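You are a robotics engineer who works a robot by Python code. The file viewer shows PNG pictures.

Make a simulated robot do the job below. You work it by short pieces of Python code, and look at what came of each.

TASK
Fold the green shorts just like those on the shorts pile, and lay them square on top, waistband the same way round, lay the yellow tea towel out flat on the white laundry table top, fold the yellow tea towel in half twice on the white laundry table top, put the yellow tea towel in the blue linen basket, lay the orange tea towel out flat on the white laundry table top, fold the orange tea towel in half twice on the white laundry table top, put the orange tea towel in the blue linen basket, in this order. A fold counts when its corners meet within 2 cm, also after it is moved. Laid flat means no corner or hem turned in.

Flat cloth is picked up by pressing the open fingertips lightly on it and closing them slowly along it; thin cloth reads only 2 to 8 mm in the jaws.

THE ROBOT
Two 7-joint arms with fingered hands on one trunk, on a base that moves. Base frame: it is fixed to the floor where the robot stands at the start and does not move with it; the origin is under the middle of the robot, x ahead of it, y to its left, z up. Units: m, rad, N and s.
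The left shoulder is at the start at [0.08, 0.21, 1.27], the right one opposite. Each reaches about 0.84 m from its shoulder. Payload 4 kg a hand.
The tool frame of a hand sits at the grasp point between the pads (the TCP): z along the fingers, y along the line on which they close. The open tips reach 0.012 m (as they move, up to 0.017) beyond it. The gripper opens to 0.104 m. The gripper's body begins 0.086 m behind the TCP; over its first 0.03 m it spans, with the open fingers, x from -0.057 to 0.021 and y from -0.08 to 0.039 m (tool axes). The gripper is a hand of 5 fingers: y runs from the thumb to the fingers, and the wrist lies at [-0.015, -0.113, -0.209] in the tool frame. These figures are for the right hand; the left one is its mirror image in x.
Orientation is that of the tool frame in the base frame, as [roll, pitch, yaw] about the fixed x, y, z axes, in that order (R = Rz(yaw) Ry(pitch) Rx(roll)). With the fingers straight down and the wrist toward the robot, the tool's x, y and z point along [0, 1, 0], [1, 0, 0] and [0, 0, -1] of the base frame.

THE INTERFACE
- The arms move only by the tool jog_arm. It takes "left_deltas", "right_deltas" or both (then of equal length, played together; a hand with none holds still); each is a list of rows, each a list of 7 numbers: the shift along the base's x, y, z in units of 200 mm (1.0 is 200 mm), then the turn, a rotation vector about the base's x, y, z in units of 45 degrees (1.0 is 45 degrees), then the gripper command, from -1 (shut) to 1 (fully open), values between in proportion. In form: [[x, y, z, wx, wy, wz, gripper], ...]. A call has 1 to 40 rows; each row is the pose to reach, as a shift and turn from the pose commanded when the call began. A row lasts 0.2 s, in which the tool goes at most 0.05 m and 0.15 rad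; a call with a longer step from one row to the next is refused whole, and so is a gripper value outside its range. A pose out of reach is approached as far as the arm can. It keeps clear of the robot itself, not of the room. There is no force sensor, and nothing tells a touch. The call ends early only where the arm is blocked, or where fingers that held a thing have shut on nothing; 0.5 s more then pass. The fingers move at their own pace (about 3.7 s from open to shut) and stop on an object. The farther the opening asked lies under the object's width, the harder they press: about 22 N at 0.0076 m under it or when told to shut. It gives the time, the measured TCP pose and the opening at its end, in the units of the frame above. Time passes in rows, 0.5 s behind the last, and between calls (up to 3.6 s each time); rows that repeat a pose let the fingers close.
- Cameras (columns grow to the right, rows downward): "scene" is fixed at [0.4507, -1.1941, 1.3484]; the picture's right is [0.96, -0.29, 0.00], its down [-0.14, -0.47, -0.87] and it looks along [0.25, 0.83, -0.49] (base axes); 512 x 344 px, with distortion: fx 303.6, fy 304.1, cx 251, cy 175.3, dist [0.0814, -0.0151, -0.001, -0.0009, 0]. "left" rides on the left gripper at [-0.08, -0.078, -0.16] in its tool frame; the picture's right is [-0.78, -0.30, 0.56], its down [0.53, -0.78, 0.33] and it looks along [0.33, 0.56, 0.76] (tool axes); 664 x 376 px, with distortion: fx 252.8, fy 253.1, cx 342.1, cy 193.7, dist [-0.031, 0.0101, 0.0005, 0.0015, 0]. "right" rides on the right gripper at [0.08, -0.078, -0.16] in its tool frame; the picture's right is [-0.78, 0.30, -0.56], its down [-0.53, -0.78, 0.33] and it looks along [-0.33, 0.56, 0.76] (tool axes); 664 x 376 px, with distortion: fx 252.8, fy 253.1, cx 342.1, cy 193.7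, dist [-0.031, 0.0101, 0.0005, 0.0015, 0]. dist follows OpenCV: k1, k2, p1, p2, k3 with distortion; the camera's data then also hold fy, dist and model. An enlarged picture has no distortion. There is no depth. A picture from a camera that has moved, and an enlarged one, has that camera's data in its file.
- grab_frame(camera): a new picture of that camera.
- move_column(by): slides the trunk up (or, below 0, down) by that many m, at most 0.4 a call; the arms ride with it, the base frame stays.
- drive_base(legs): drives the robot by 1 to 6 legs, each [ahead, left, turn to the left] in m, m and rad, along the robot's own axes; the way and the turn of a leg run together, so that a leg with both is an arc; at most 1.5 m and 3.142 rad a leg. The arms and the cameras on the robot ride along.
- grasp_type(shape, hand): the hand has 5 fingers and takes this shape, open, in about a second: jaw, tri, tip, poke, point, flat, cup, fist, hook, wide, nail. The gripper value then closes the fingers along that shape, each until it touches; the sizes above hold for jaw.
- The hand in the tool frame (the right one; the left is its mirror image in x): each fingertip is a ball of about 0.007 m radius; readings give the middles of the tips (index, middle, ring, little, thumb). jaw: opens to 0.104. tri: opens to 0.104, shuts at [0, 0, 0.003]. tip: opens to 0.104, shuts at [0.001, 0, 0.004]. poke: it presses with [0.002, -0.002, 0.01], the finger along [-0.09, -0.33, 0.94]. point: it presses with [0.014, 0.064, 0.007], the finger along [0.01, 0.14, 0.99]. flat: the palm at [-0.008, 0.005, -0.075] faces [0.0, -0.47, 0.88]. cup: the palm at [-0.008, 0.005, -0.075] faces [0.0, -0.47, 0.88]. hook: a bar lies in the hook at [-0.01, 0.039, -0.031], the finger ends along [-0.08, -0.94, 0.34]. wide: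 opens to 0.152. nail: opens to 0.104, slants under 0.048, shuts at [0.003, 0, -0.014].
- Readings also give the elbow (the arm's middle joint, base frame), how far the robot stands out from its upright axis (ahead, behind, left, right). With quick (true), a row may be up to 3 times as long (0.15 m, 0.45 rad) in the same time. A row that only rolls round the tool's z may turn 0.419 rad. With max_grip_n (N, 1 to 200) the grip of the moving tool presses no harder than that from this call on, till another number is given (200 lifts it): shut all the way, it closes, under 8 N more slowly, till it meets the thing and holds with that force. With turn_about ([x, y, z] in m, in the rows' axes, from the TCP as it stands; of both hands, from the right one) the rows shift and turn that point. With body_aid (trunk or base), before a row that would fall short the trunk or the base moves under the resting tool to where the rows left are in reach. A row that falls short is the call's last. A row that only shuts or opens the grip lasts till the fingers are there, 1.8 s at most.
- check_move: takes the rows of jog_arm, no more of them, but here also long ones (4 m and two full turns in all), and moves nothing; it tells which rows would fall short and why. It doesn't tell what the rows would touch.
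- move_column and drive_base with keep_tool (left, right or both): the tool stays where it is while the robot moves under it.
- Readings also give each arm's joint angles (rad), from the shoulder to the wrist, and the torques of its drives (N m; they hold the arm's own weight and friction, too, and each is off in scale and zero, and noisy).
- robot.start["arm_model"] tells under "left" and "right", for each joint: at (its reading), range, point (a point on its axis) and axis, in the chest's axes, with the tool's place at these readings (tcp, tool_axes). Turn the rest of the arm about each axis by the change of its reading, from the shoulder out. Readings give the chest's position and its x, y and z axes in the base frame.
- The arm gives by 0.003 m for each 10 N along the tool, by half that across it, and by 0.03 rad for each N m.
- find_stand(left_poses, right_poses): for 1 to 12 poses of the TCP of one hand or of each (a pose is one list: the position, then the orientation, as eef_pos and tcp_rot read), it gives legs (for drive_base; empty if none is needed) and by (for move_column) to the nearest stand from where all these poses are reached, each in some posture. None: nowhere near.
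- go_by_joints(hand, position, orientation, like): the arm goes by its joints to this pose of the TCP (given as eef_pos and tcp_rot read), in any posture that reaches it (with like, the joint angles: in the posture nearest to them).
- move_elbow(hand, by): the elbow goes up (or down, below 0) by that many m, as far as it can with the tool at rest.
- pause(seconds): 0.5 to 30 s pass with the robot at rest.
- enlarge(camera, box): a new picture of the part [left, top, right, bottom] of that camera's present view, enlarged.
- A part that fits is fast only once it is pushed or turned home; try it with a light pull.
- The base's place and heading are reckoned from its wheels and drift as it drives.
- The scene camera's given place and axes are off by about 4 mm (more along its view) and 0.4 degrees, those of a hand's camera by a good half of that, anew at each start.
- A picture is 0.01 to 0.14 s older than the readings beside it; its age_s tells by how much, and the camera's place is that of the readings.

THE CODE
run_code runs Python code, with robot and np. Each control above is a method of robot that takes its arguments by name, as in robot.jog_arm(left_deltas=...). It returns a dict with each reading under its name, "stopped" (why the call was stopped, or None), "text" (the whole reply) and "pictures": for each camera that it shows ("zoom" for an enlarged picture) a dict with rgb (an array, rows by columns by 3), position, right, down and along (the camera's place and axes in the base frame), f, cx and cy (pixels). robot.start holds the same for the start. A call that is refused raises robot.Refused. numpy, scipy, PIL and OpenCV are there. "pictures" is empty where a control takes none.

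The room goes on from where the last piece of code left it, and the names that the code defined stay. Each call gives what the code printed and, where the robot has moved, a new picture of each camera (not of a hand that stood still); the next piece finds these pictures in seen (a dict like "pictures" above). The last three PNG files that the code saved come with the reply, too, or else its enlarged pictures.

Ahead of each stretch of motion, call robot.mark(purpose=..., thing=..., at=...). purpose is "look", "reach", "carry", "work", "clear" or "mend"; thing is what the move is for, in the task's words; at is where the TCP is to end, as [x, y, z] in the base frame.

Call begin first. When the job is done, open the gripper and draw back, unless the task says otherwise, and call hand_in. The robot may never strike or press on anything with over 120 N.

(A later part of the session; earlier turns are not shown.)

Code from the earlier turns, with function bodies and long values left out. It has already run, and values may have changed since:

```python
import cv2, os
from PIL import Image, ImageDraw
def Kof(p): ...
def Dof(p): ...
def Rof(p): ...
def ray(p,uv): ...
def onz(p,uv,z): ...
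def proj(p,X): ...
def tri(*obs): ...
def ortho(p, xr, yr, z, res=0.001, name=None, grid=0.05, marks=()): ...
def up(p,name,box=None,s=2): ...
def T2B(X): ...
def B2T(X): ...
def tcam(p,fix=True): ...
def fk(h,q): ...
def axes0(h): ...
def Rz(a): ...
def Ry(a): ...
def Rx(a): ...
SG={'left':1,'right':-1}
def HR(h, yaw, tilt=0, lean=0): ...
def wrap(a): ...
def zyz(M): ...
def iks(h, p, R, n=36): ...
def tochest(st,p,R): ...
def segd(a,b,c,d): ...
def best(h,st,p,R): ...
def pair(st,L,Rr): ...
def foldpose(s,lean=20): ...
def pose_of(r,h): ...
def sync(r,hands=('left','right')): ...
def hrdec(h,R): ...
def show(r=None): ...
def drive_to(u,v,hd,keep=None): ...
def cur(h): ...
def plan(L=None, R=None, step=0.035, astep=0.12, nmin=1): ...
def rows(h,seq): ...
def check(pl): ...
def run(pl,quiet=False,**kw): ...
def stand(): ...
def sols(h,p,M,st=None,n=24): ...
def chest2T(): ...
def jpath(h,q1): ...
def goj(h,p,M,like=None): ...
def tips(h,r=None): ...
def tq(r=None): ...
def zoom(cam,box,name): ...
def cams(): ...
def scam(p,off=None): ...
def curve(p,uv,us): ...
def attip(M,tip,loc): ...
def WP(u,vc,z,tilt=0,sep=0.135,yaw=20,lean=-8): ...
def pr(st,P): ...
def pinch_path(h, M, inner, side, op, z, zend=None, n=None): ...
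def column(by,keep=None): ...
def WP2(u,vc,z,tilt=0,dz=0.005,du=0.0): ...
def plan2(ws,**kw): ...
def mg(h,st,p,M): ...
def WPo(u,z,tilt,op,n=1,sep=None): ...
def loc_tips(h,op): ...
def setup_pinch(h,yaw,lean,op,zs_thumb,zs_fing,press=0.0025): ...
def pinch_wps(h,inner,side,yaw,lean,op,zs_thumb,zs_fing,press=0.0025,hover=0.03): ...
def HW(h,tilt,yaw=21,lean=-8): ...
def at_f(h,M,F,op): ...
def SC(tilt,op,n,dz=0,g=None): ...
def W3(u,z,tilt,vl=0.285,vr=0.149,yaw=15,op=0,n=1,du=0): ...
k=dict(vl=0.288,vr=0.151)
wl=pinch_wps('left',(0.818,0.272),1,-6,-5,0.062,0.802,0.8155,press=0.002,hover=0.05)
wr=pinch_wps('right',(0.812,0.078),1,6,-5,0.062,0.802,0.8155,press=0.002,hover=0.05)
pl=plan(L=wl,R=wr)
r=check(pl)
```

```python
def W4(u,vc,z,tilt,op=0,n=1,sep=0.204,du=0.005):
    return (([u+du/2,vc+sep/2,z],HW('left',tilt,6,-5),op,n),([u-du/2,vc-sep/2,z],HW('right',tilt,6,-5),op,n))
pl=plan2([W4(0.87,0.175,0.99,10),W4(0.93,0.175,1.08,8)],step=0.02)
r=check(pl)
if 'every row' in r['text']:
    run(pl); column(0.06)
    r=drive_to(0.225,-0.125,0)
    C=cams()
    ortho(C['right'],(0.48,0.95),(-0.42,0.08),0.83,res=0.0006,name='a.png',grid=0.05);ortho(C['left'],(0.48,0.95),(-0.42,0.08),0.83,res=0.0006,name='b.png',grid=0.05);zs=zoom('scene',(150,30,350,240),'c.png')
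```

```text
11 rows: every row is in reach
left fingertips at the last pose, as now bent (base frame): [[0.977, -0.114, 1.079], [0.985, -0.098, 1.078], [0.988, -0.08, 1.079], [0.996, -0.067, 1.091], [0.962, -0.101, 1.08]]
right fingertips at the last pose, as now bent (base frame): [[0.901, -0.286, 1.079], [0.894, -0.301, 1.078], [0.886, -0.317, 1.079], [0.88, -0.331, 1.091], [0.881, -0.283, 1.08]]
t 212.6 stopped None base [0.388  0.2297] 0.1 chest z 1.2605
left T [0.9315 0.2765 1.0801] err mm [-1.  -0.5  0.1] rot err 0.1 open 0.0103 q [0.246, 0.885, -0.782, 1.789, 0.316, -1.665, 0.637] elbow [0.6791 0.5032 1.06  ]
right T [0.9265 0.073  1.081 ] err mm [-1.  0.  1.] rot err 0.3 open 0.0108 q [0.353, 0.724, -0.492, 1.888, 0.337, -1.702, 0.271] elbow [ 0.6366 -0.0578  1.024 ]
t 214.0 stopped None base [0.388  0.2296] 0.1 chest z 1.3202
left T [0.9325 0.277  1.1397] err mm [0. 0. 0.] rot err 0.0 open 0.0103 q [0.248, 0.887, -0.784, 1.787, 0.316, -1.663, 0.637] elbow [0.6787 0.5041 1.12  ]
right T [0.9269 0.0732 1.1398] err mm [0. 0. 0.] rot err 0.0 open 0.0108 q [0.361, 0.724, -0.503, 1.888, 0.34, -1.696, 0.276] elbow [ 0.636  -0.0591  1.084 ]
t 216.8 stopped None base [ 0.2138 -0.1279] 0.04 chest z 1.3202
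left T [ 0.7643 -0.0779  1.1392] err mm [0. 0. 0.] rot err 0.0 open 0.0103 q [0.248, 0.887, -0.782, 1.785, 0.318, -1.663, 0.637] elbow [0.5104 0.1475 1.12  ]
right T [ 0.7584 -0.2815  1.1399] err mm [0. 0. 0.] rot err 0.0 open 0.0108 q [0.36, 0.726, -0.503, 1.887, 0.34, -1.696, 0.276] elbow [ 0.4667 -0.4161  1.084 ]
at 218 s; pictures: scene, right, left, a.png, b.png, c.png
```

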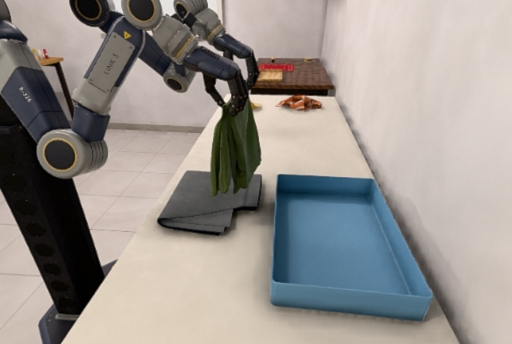

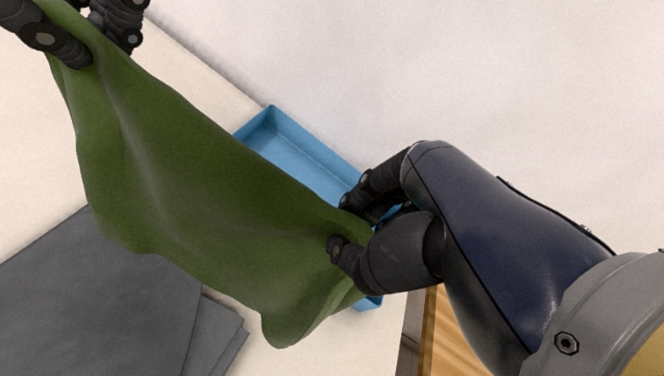

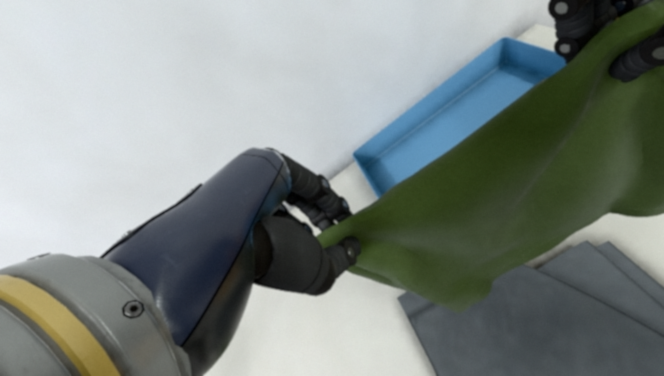

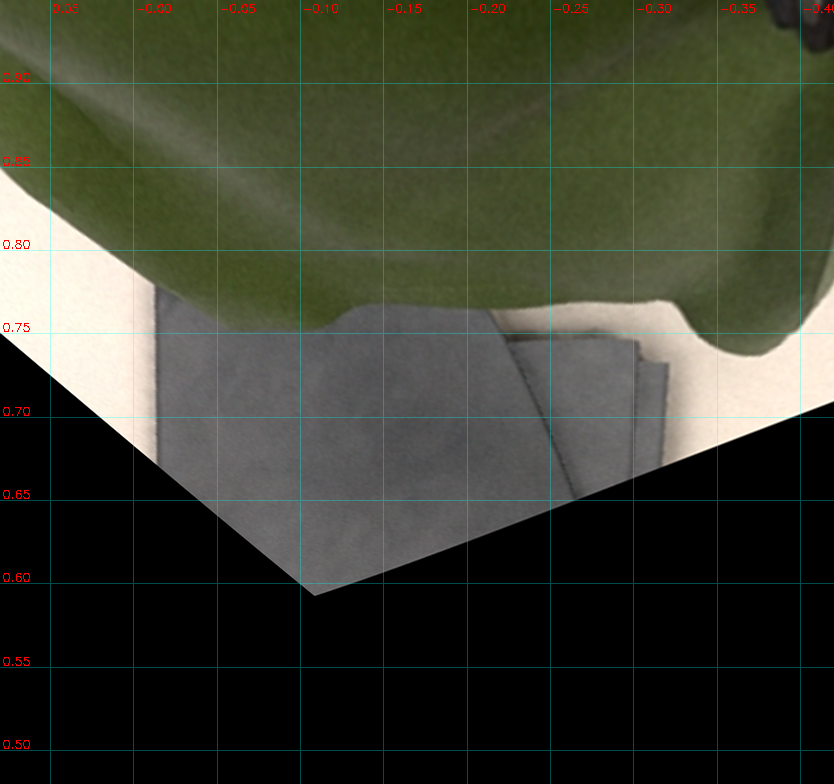

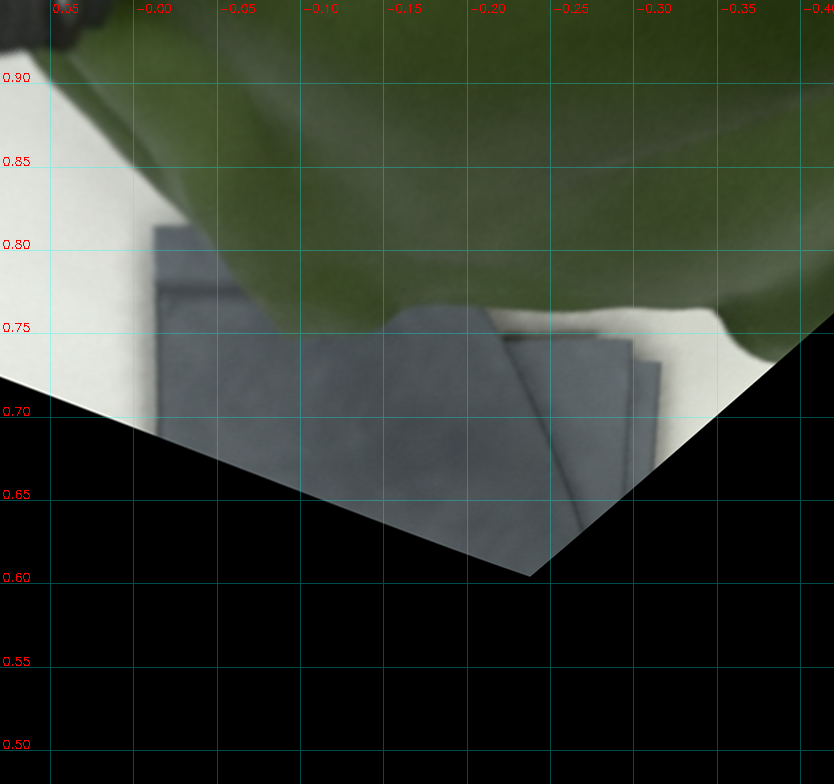

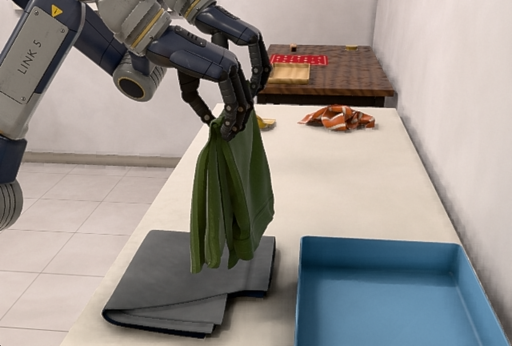

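```python
vc=-0.155
pl=plan2([W4(0.83,vc,1.105,8),W4(0.832,vc,1.045,8),W4(0.815,vc,1.005,8),W4(0.755,vc,0.972,10),W4(0.70,vc,0.932,12),W4(0.64,vc,0.89,16),W4(0.588,vc,0.86,22)],step=0.018)
r=check(pl)
if 'every row' in r['text']:
    run(pl); C=cams()
    ortho(C['right'],(0.48,0.95),(-0.42,0.08),0.84,res=0.0006,name='a.png',grid=0.05);ortho(C['left'],(0.48,0.95),(-0.42,0.08),0.84,res=0.0006,name='b.png',grid=0.05);zs=zoom('scene',(140,140,290,245),'c.png')
```

```text
29 rows: every row is in reach
left fingertips at the last pose, as now bent (base frame): [[0.533, -0.289, 0.863], [0.542, -0.274, 0.863], [0.545, -0.256, 0.862], [0.549, -0.24, 0.874], [0.518, -0.277, 0.86]]
right fingertips at the last pose, as now bent (base frame): [[0.458, -0.461, 0.863], [0.451, -0.477, 0.861], [0.442, -0.492, 0.862], [0.434, -0.505, 0.874], [0.437, -0.459, 0.859]]
t 224.9 stopped None base [ 0.2137 -0.1283] -0.07 chest z 1.32
left T [ 0.5881 -0.0556  0.8608] err mm [-2.4 -2.6  0.8] rot err 0.3 open 0.0103 q [0.396, -0.625, -0.492, 1.81, -0.147, -0.232, -0.124] elbow [0.1181 0.0154 1.087 ]
right T [ 0.5835 -0.2595  0.8607] err mm [-2.  -2.5  0.7] rot err 0.3 open 0.0094 q [0.182, -0.604, -0.211, 1.854, 0.326, -0.264, -0.452] elbow [ 0.1124 -0.3106  1.084 ]
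at 225 s; pictures: scene, right, left, a.png, b.png, c.png
```

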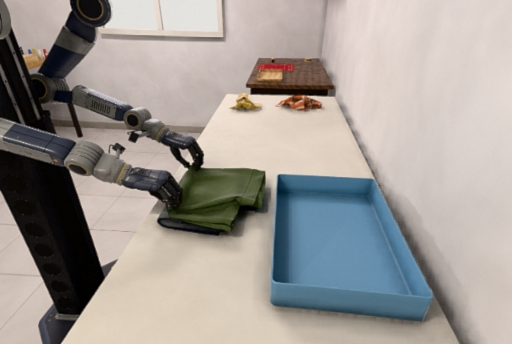

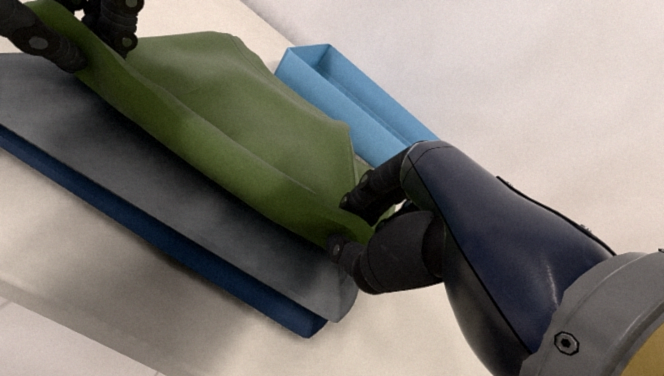

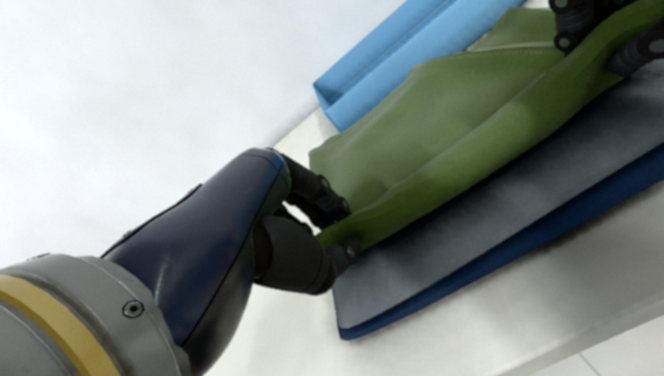

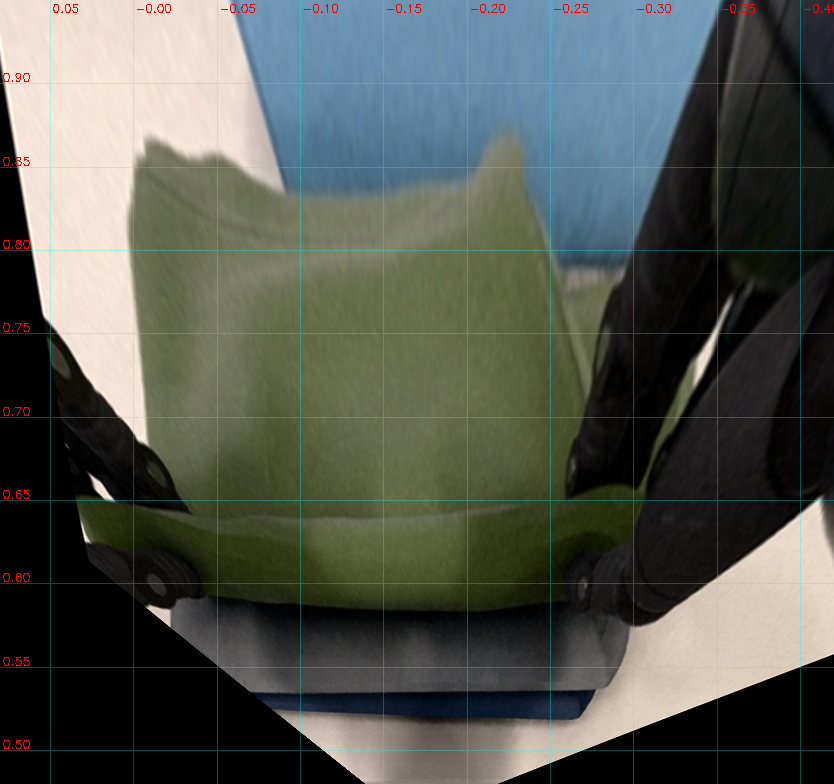

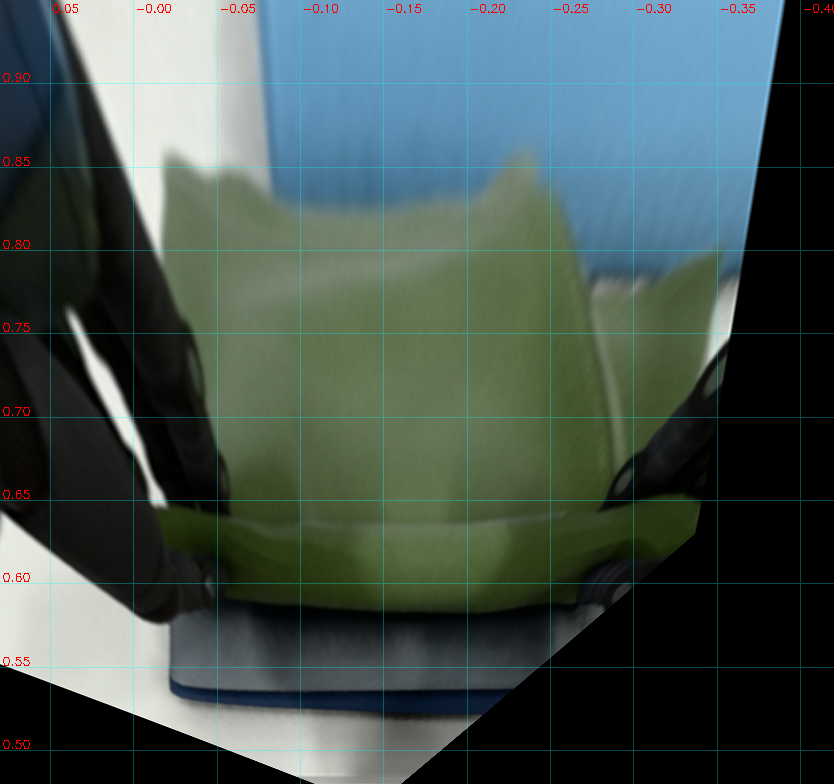

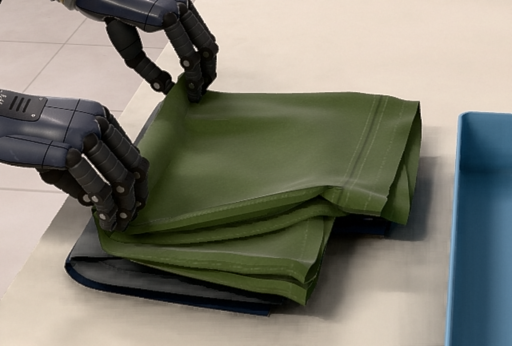

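```python
robot.mark(purpose='clear',thing='green shorts',at=T2B([0.66,-0.33,0.99]).tolist())
pl=plan2([W4(0.582,vc+0.002,0.857,34,n=2),W4(0.572,vc+0.002,0.855,36,op=0.036,n=6),W4(0.545,vc+0.002,0.86,34,op=0.04,n=2),W4(0.545,vc,0.91,22,op=0.045),
   (([0.68,0.02,0.99],HW('left',-5,10,-4),0.05),([0.68,-0.33,0.99],HW('right',-5,10,-4),0.05))],step=0.03)
r=check(pl)
if 'every row' in r['text']:
    run(pl); C=cams()
    ortho(C['right'],(0.48,0.9),(-0.42,0.08),0.845,res=0.0006,name='a.png',grid=0.05);ortho(C['left'],(0.48,0.9),(-0.42,0.08),0.845,res=0.0006,name='b.png',grid=0.05);zs=zoom('scene',(145,150,285,245),'c.png')
```

```text
18 rows: every row is in reach
left fingertips at the last pose, as now bent (base frame): [[0.642, -0.257, 0.985], [0.652, -0.241, 0.985], [0.656, -0.224, 0.987], [0.666, -0.211, 0.999], [0.629, -0.243, 0.992]]
right fingertips at the last pose, as now bent (base frame): [[0.516, -0.564, 0.985], [0.51, -0.579, 0.985], [0.502, -0.595, 0.986], [0.5, -0.61, 0.998], [0.497, -0.563, 0.991]]
t 229.7 stopped None base [ 0.2137 -0.1283] -0.07 chest z 1.3206
left T [0.6785 0.0174 0.9913] err mm [-1.5 -2.6  1.3] rot err 0.1 open 0.0488 q [0.499, 0.29, -0.625, 1.918, 0.246, -1.578, 0.087] elbow [0.353  0.1224 1.029 ]
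right T [ 0.6799 -0.3317  0.9895] err mm [-0.1 -1.7 -0.5] rot err 0.4 open 0.049 q [0.431, 0.264, -0.347, 1.899, 0.286, -1.6, -0.131] elbow [ 0.3479 -0.3722  1.026 ]
at 230 s; pictures: scene, right, left, a.png, b.png, c.png
```

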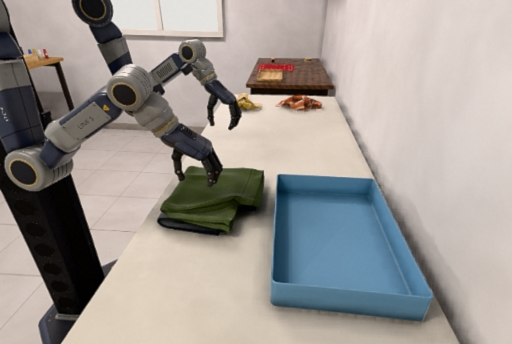

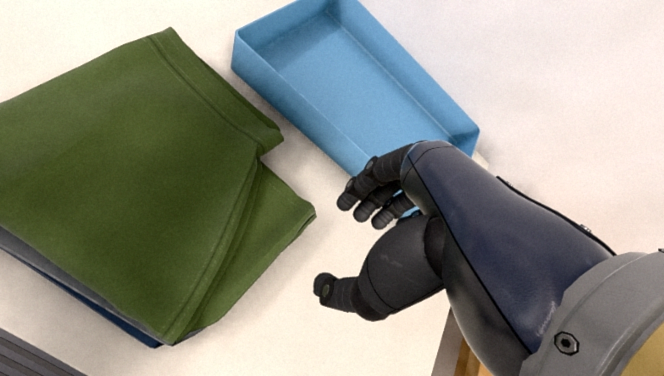

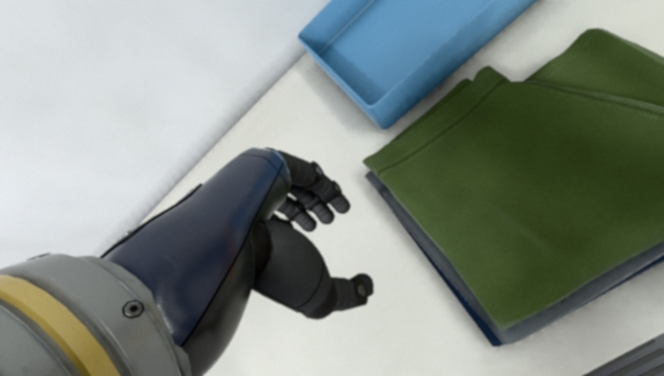

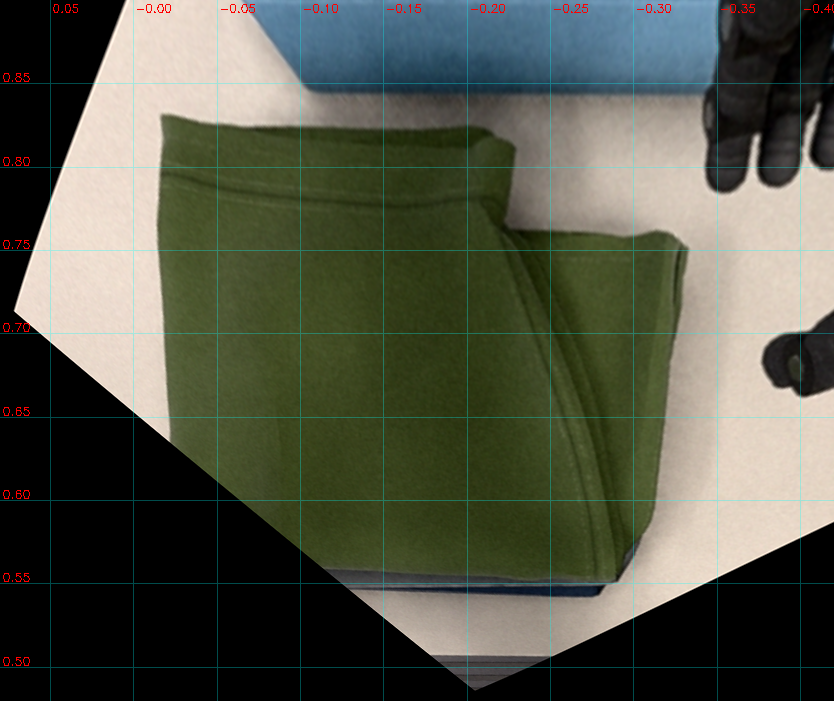

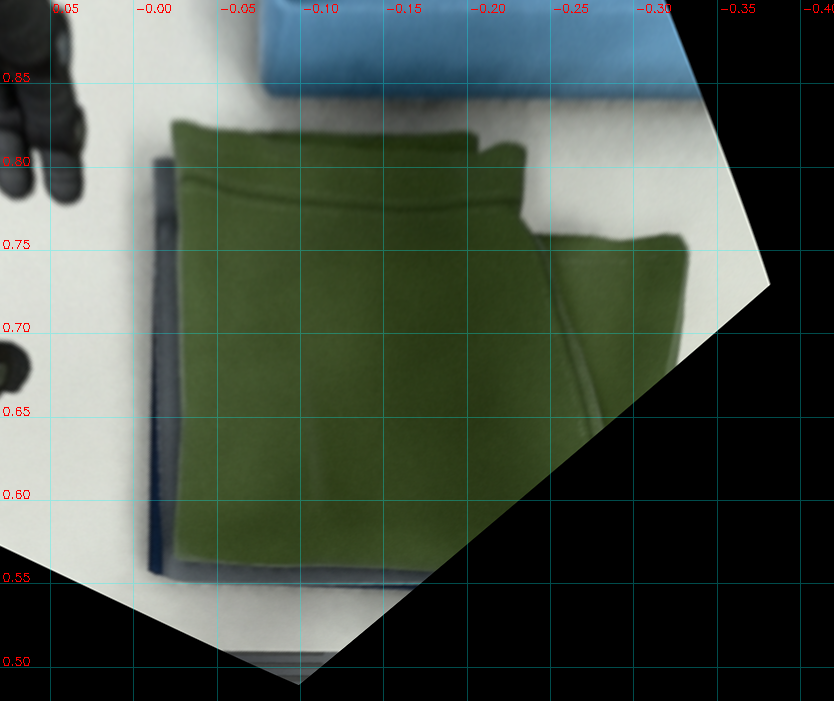

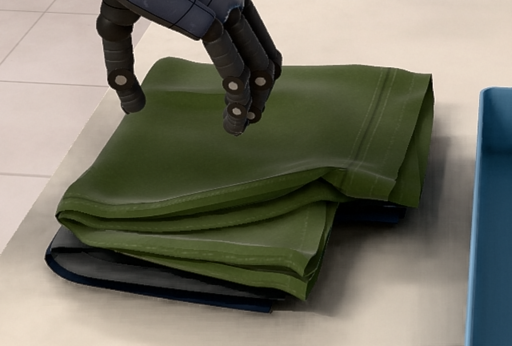

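```python
zr=zoom('right',(225,100,335,165),'a.png'); zs=zoom('scene',(228,185,278,218),'b.png'); zl=zoom('left',(440,45,540,105),'c.png')
```

```text
at 230 s; pictures: a.png, b.png, c.png
```

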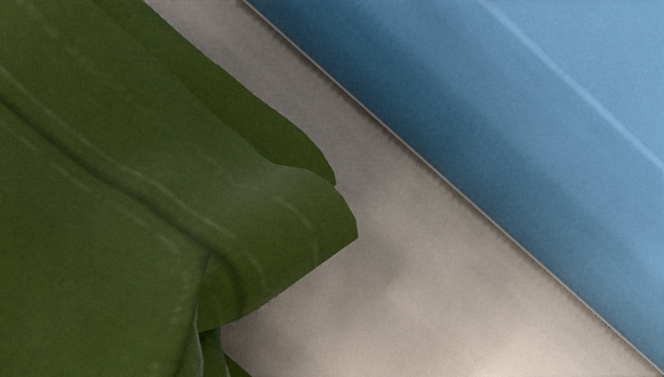

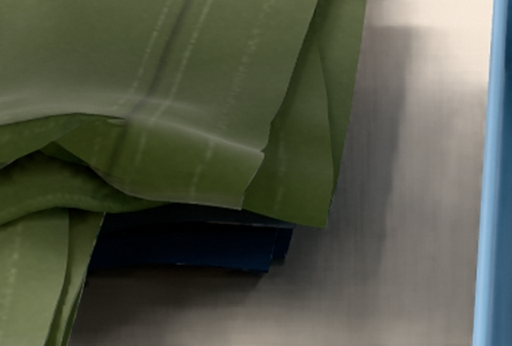

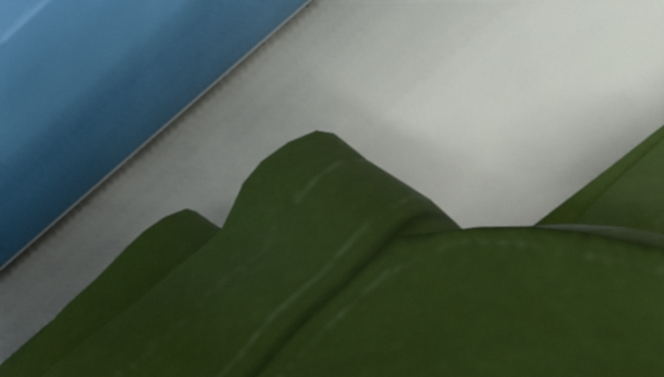

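```python
zr2=zoom('right',(265,185,345,245),'a.png'); zs2=zoom('scene',(200,208,250,241),'b.png'); zl2=zoom('left',(550,15,650,75),'c.png')
```

```text
at 230 s; pictures: a.png, b.png, c.png
```

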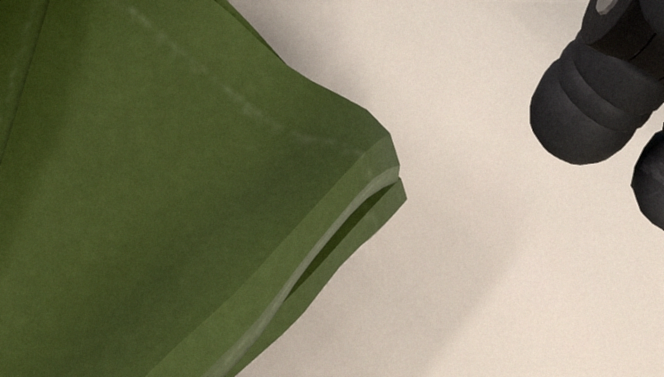

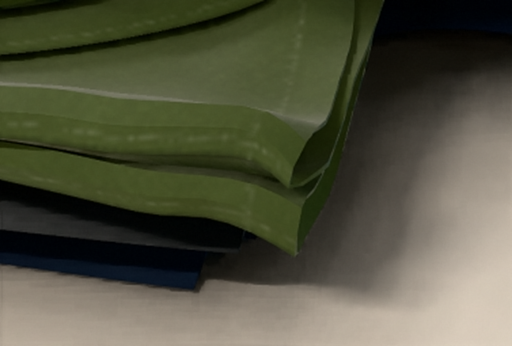

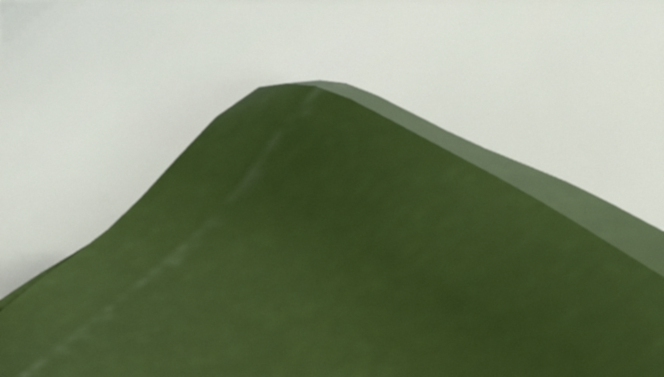

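```python
def scene_off(zs,uv,X):
    o,d=ray(zs,uv); v=np.array(X)-o; return v-d*(v@d)
Xb,e=tri((C['right'],(236,31)),(C['left'],(374,105))); print('basket corner',Xb,e)
SOFF=np.array([-0.001,-0.018,0])
print('upper outer',tri((zr,(357,237)),(scam(zs),(242,208))))
print('upper ridge',tri((zr,(335,184)),(scam(zs),(263,152))),tri((zl,(318,131)),(scam(zs),(263,152))))
print('lower',tri((zl,(188,210)),(scam(zs),(326,226))),tri((zr,(336,183)),(scam(zs),(326,226))))
print('seam at band',tri((zr,(210,255)),(scam(zs),(118,120))))
print('hem up',tri((zr2,(399,172)),(scam(zs2),(291,185))),'hem low',tri((zr2,(406,199)),(scam(zs2),(296,253))))
```

```text
basket corner [ 0.8672 -0.0882  0.8813] [0.0035, 0.0035]
upper outer (array([ 0.8043, -0.2328,  0.8494]), [0.0039, 0.0039])
upper ridge (array([ 0.8075, -0.2208,  0.8589]), [0.002, 0.002]) (array([ 0.8043, -0.2259,  0.8593]), [0.0024, 0.0024])
lower (array([ 0.8255, -0.2148,  0.8301]), [0.0019, 0.0019]) (array([ 0.8257, -0.2161,  0.8319]), [0.0025, 0.0025])
seam at band (array([ 0.7665, -0.2151,  0.8639]), [0.003, 0.003])
hem up (array([ 0.7524, -0.3295,  0.8459]), [0.0024, 0.0024]) hem low (array([ 0.755 , -0.3372,  0.8307]), [0.003, 0.003])
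at 230 s; pictures: none, as the robot has not moved
```

```python
robot.mark(purpose='mend',thing='green shorts',at=T2B([0.77,-0.19,0.865]).tolist())
Ms=HR('right',0,-22,-4); op=0.07
def af(F): return at_f('right',Ms,F,op)
pl=plan(R=[(af([0.776,-0.215,0.90]),Ms,op),(af([0.776,-0.207,0.862]),Ms,op),(af([0.776,-0.207,0.842]),Ms,op,3)],step=0.03)
r=check(pl)
if 'every row' in r['text']:
    run(pl); tq(); print(tips('right'))
    zs=zoom('scene',(215,165,285,218),'b.png'); zl=zoom('left',(400,10,580,130),'c.png')
```

```text
11 rows: every row is in reach
right fingertips at the last pose, as now bent (base frame): [[0.634, -0.471, 0.848], [0.626, -0.487, 0.847], [0.621, -0.503, 0.85], [0.62, -0.519, 0.859], [0.576, -0.453, 0.873]]
t 232.4 stopped None base [ 0.2137 -0.1283] -0.07 chest z 1.3207
left T [0.6779 0.0184 0.9908] err mm [-2.1 -1.6  0.8] rot err 0.1 open 0.0488 q [0.501, 0.286, -0.625, 1.92, 0.244, -1.576, 0.084] elbow [0.3521 0.122  1.028 ]
right T [ 0.7387 -0.1981  0.8641] err mm [ 0.2 -1.2  1.4] rot err 0.6 open 0.069 q [-0.003, 0.545, -0.443, 1.157, 0.168, -1.384, 0.443] elbow [ 0.436  -0.3498  1.055 ]
   left tq [0.21, 7.7, 1.15, 4.96, -0.02, 0.81, 0.03] tips z [0.9776 0.976  0.9788 0.9903 0.9829] local [ 0.0327  0.004   0.0321  0.0042 -0.0328  0.0037]
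   right tq [0.3, 9.09, 0.93, 5.01, -0.28, 0.39, -0.06] tips z [0.839  0.8377 0.8394 0.8498 0.8699] local [ 0.0406  0.0039  0.0414  0.0038 -0.0436  0.0033]
[[ 0.7752 -0.1913  0.846 ]
 [ 0.7756 -0.2092  0.8447]
 [ 0.7763 -0.2263  0.8464]
 [ 0.7816 -0.2406  0.8568]
 [ 0.6969 -0.1988  0.8769]]
at 232 s; pictures: scene, right, b.png, c.png
```

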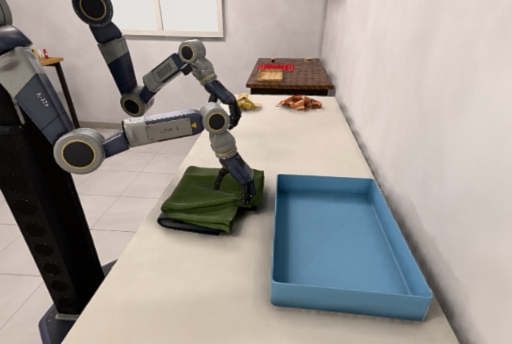

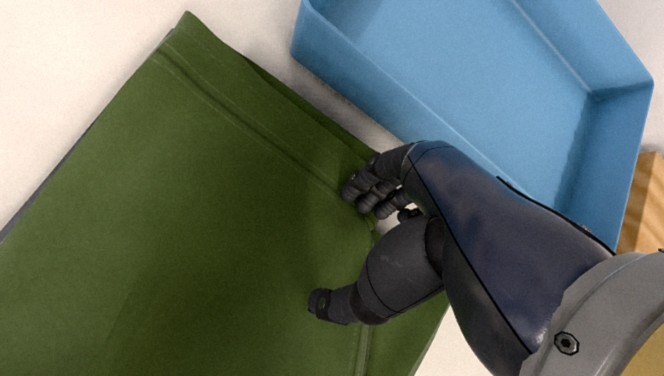

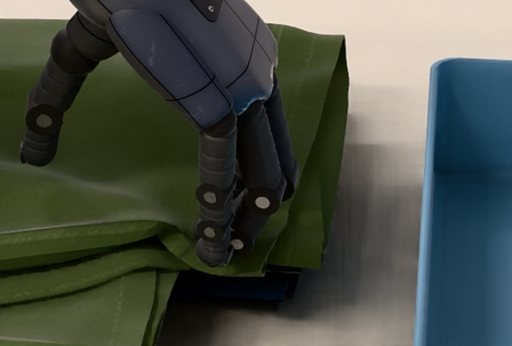

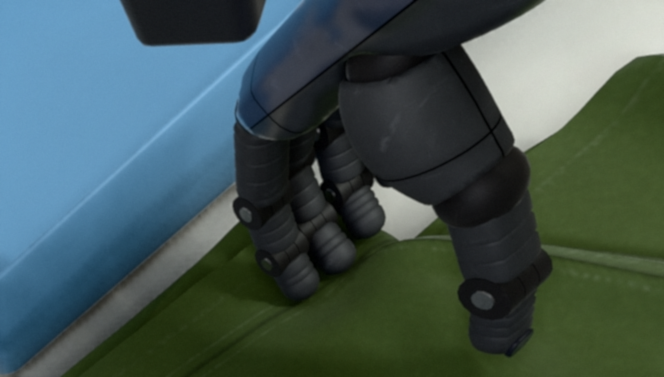

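```python
pl=plan(R=[(af([0.797,-0.203,0.8425]),Ms,op,5),(af([0.797,-0.203,0.875]),Ms,op,2),([0.68,-0.33,0.97],HW('right',-5,10,-4),0.05)],step=0.03)
run(pl); C=cams()
zr=zoom('right',(215,70,335,165),'a.png'); zs=zoom('scene',(228,185,278,218),'b.png'); ortho(C['left'],(0.48,0.9),(-0.42,0.08),0.845,res=0.0006,name='c.png',grid=0.05);
```

```text
t 235.5 stopped None base [ 0.2136 -0.1283] -0.07 chest z 1.32
left T [0.678  0.0178 0.9909] err mm [-2.  -2.2  0.9] rot err 0.1 open 0.0488 q [0.501, 0.29, -0.623, 1.918, 0.246, -1.58, 0.086] elbow [0.353  0.1224 1.028 ]
right T [ 0.6793 -0.3326  0.9703] err mm [-0.7 -2.6  0.3] rot err 0.2 open 0.0476 q [0.443, 0.225, -0.358, 1.871, 0.274, -1.543, -0.152] elbow [ 0.3365 -0.3682  1.024 ]
at 235 s; pictures: scene, right, a.png, b.png, c.png
```

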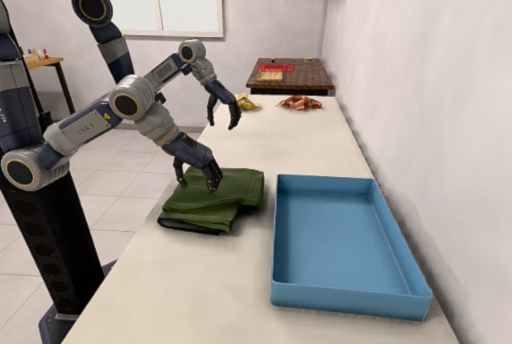

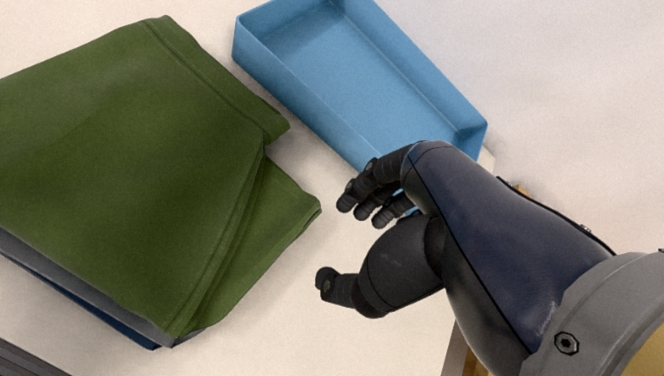

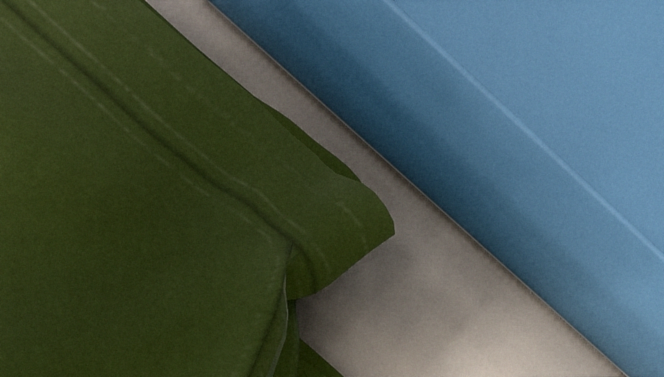

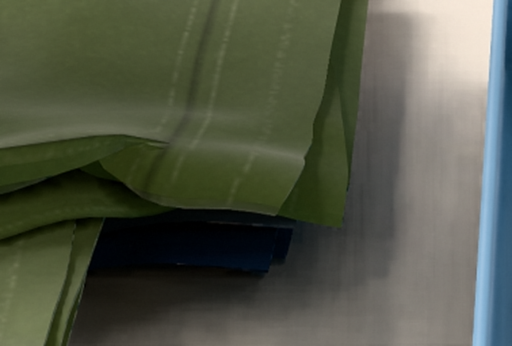

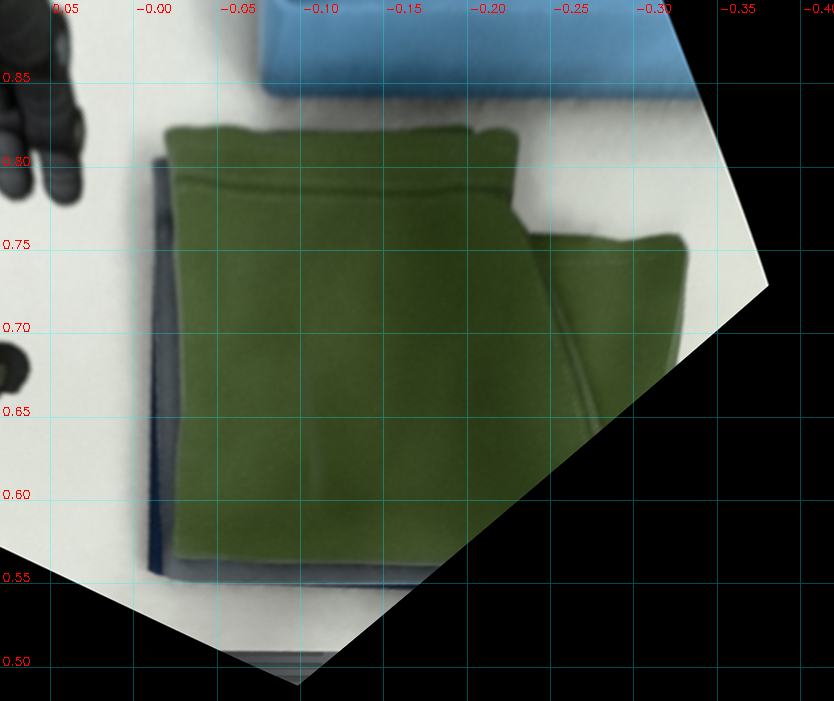

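```python
zl=zoom('left',(440,45,540,105),'c.png')
A=tri((zr,(394,234)),(scam(zs),(276,215))); print('upper outer',A)
B=tri((zr,(360,183)),(scam(zs),(304,158))); print('upper ridge',B)
print('lower',curve(scam(zs),(342,226),[0.826,0.83,0.834]))
ortho(zr,(0.74,0.86),(-0.26,-0.14),0.855,res=0.0002,name='a.png',grid=0.01)
Image.fromarray(cv2.convertScaleAbs(zs['rgb'],alpha=2.0)).resize((1024,692),Image.BICUBIC).save('b.png')
```

```text
upper outer (array([ 0.8136, -0.2314,  0.8469]), [0.004, 0.004])
upper ridge (array([ 0.8186, -0.2112,  0.8517]), [0.0024, 0.0024])
lower [[0.828, -0.21, 0.826], [0.828, -0.216, 0.83], [0.829, -0.222, 0.834]]
at 235 s; pictures: c.png, a.png, b.png
```

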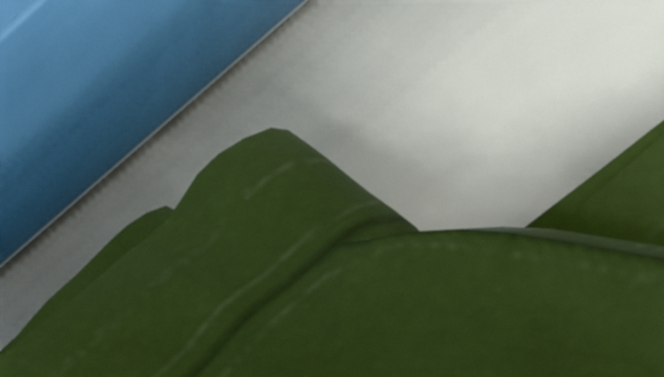

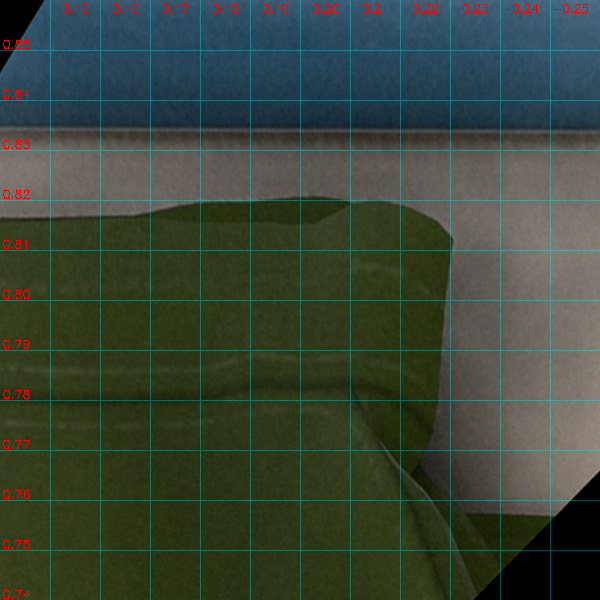

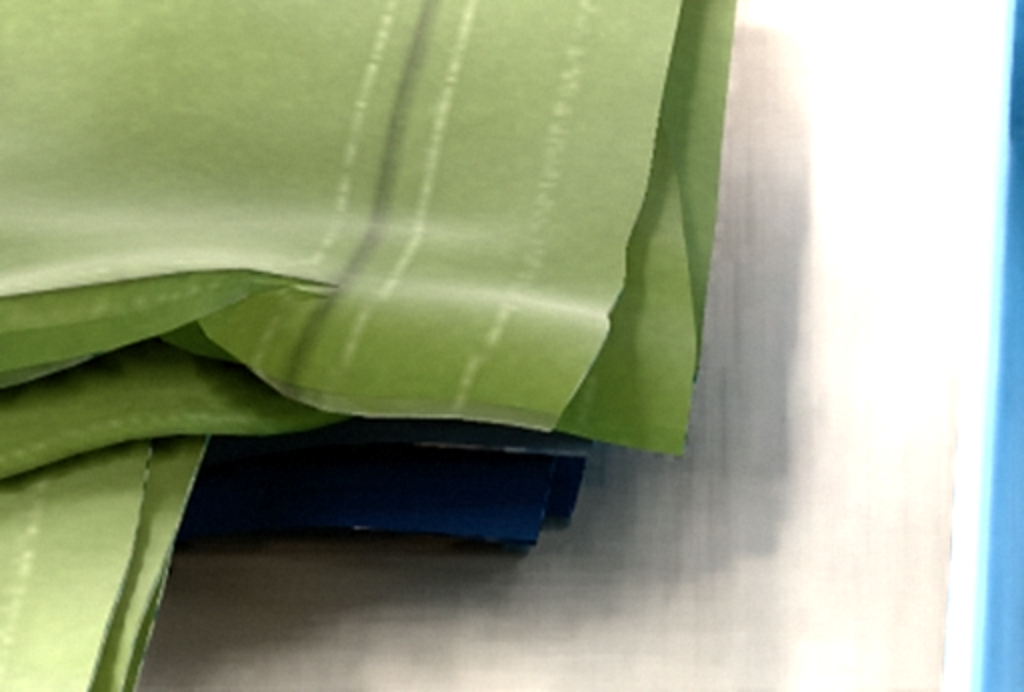

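```python
robot.mark(purpose='look',thing='green shorts',at=T2B([0.76,0.14,0.85]).tolist())
pl=plan(L=[([0.72,0.10,0.93],HR('left',-45,10),0.05),([0.76,0.14,0.85],HR('left',-75,30),0.05)],R=[([0.68,-0.32,0.98],HW('right',0,15,-2),0.05),([0.68,-0.31,1.0],HW('right',0,20,0),0.05)],step=0.035)
r=check(pl)
if 'every row' in r['text']:
    run(pl); C=cams()
    uv=proj(C['left'],[[0.55,-0.02,0.84],[0.83,-0.02,0.84]]); print(uv)
    x0,y0=uv.min(0)-25; x1,y1=uv.max(0)+25
    zl=zoom('left',(int(max(x0,0)),int(max(y0,0)),int(min(x1,664)),int(min(y1,376))),'a.png')
```

```text
12 rows: every row is in reach
left fingertips at the last pose, as now bent (base frame): [[0.744, -0.191, 0.864], [0.76, -0.193, 0.864], [0.777, -0.193, 0.867], [0.792, -0.191, 0.879], [0.757, -0.136, 0.832]]
right fingertips at the last pose, as now bent (base frame): [[0.539, -0.543, 0.997], [0.54, -0.56, 0.997], [0.539, -0.577, 1.001], [0.54, -0.592, 1.014], [0.478, -0.546, 0.998]]
t 239.2 stopped None base [ 0.2137 -0.1283] -0.07 chest z 1.32
left T [0.7574 0.1376 0.8528] err mm [-2.6 -2.4  2.8] rot err 0.6 open 0.0488 q [0.576, 0.918, -0.363, 0.096, 1.436, -1.56, -2.187] elbow [0.4842 0.2081 1.123 ]
right T [ 0.679  -0.3118  1.0005] err mm [-1.  -1.8  0.5] rot err 0.2 open 0.0501 q [0.424, 0.23, -0.386, 1.963, 0.304, -1.555, -0.278] elbow [ 0.3392 -0.3693  1.024 ]
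[[594.1111  25.8181]
 [337.7438 173.3977]]
at 239 s; pictures: scene, right, left, a.png
```

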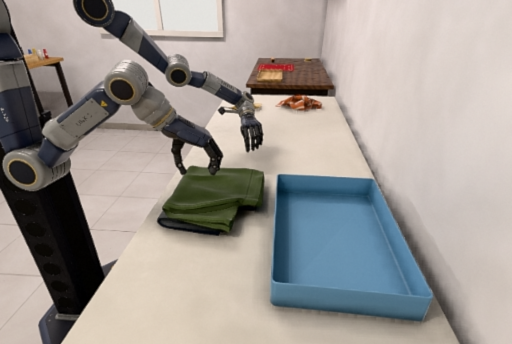

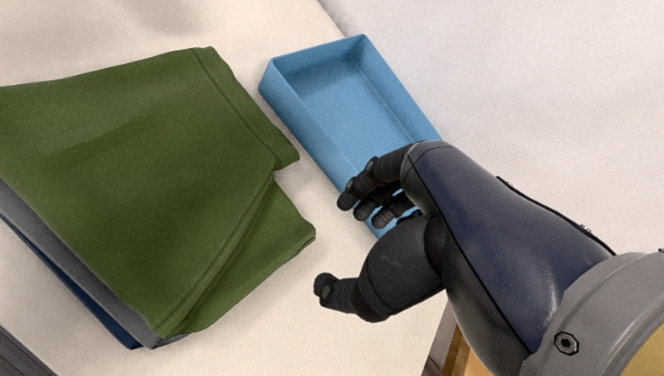

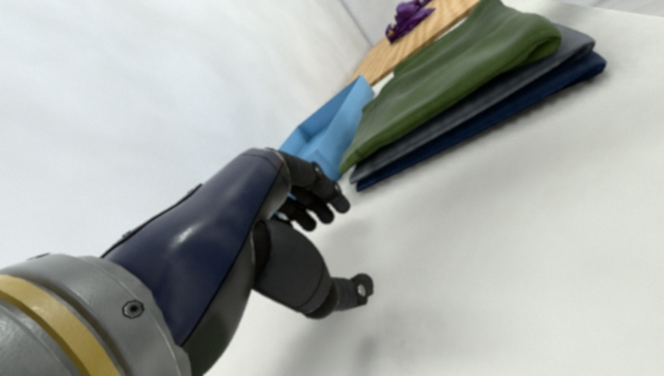

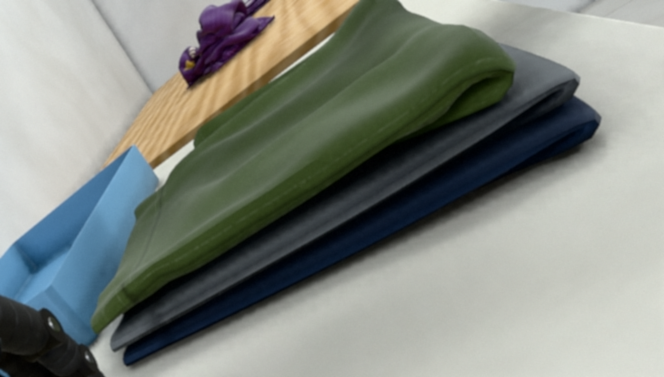

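```python
robot.mark(purpose='reach',thing='yellow tea towel',at=T2B([0.68,0.9,0.83]).tolist())
pl=plan(L=[([0.74,0.15,0.90],HR('left',-60,15),0.05),([0.63,0.20,1.0],HW('left',-8,10,0),0.05)],R=[([0.66,-0.27,1.0],HW('right',-3,20,0),0.05),([0.62,-0.16,1.0],HW('right',-8,20,0),0.05)],step=0.035)
r=check(pl)
if 'every row' in r['text']:
    run(pl); drive_to(0.28,0.70,0); C=cams()
    ortho(C['right'],(0.48,1.2),(0.6,1.2),0.815,res=0.0008,name='a.png');ortho(C['left'],(0.48,1.2),(0.6,1.2),0.815,res=0.0008,name='b.png')
```

```text
12 rows: every row is in reach
left fingertips at the last pose, as now bent (base frame): [[0.678, -0.079, 0.994], [0.687, -0.065, 0.994], [0.696, -0.052, 0.998], [0.707, -0.041, 1.009], [0.627, -0.04, 1.004]]
right fingertips at the last pose, as now bent (base frame): [[0.541, -0.381, 0.993], [0.54, -0.398, 0.992], [0.541, -0.416, 0.995], [0.544, -0.431, 1.006], [0.477, -0.385, 1.002]]
t 242.8 stopped None base [ 0.2137 -0.1283] -0.07 chest z 1.3202
left T [0.6266 0.1974 1.0025] err mm [-3.4 -2.6  2.5] rot err 0.7 open 0.0488 q [0.979, 0.321, -0.506, 1.943, 0.463, -1.773, -0.419] elbow [0.3325 0.1485 1.03  ]
right T [ 0.6191 -0.1619  1.0001] err mm [-0.9 -1.9  0.1] rot err 0.1 open 0.0501 q [0.049, 0.283, -0.592, 1.981, 0.093, -1.696, 0.267] elbow [ 0.3629 -0.3562  1.028 ]
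t 247.9 stopped None base [0.2956 0.7041] -0.48 chest z 1.3202
left T [0.7089 1.0312 1.0021] err mm [0. 0. 0.] rot err 0.0 open 0.0488 q [0.979, 0.321, -0.506, 1.941, 0.464, -1.773, -0.419] elbow [0.4138 0.9843 1.03  ]
right T [0.6984 0.6719 1.0001] err mm [0. 0. 0.] rot err 0.0 open 0.0501 q [0.049, 0.283, -0.592, 1.981, 0.093, -1.696, 0.267] elbow [0.4412 0.4793 1.028 ]
at 248 s; pictures: scene, right, left, a.png, b.png
```

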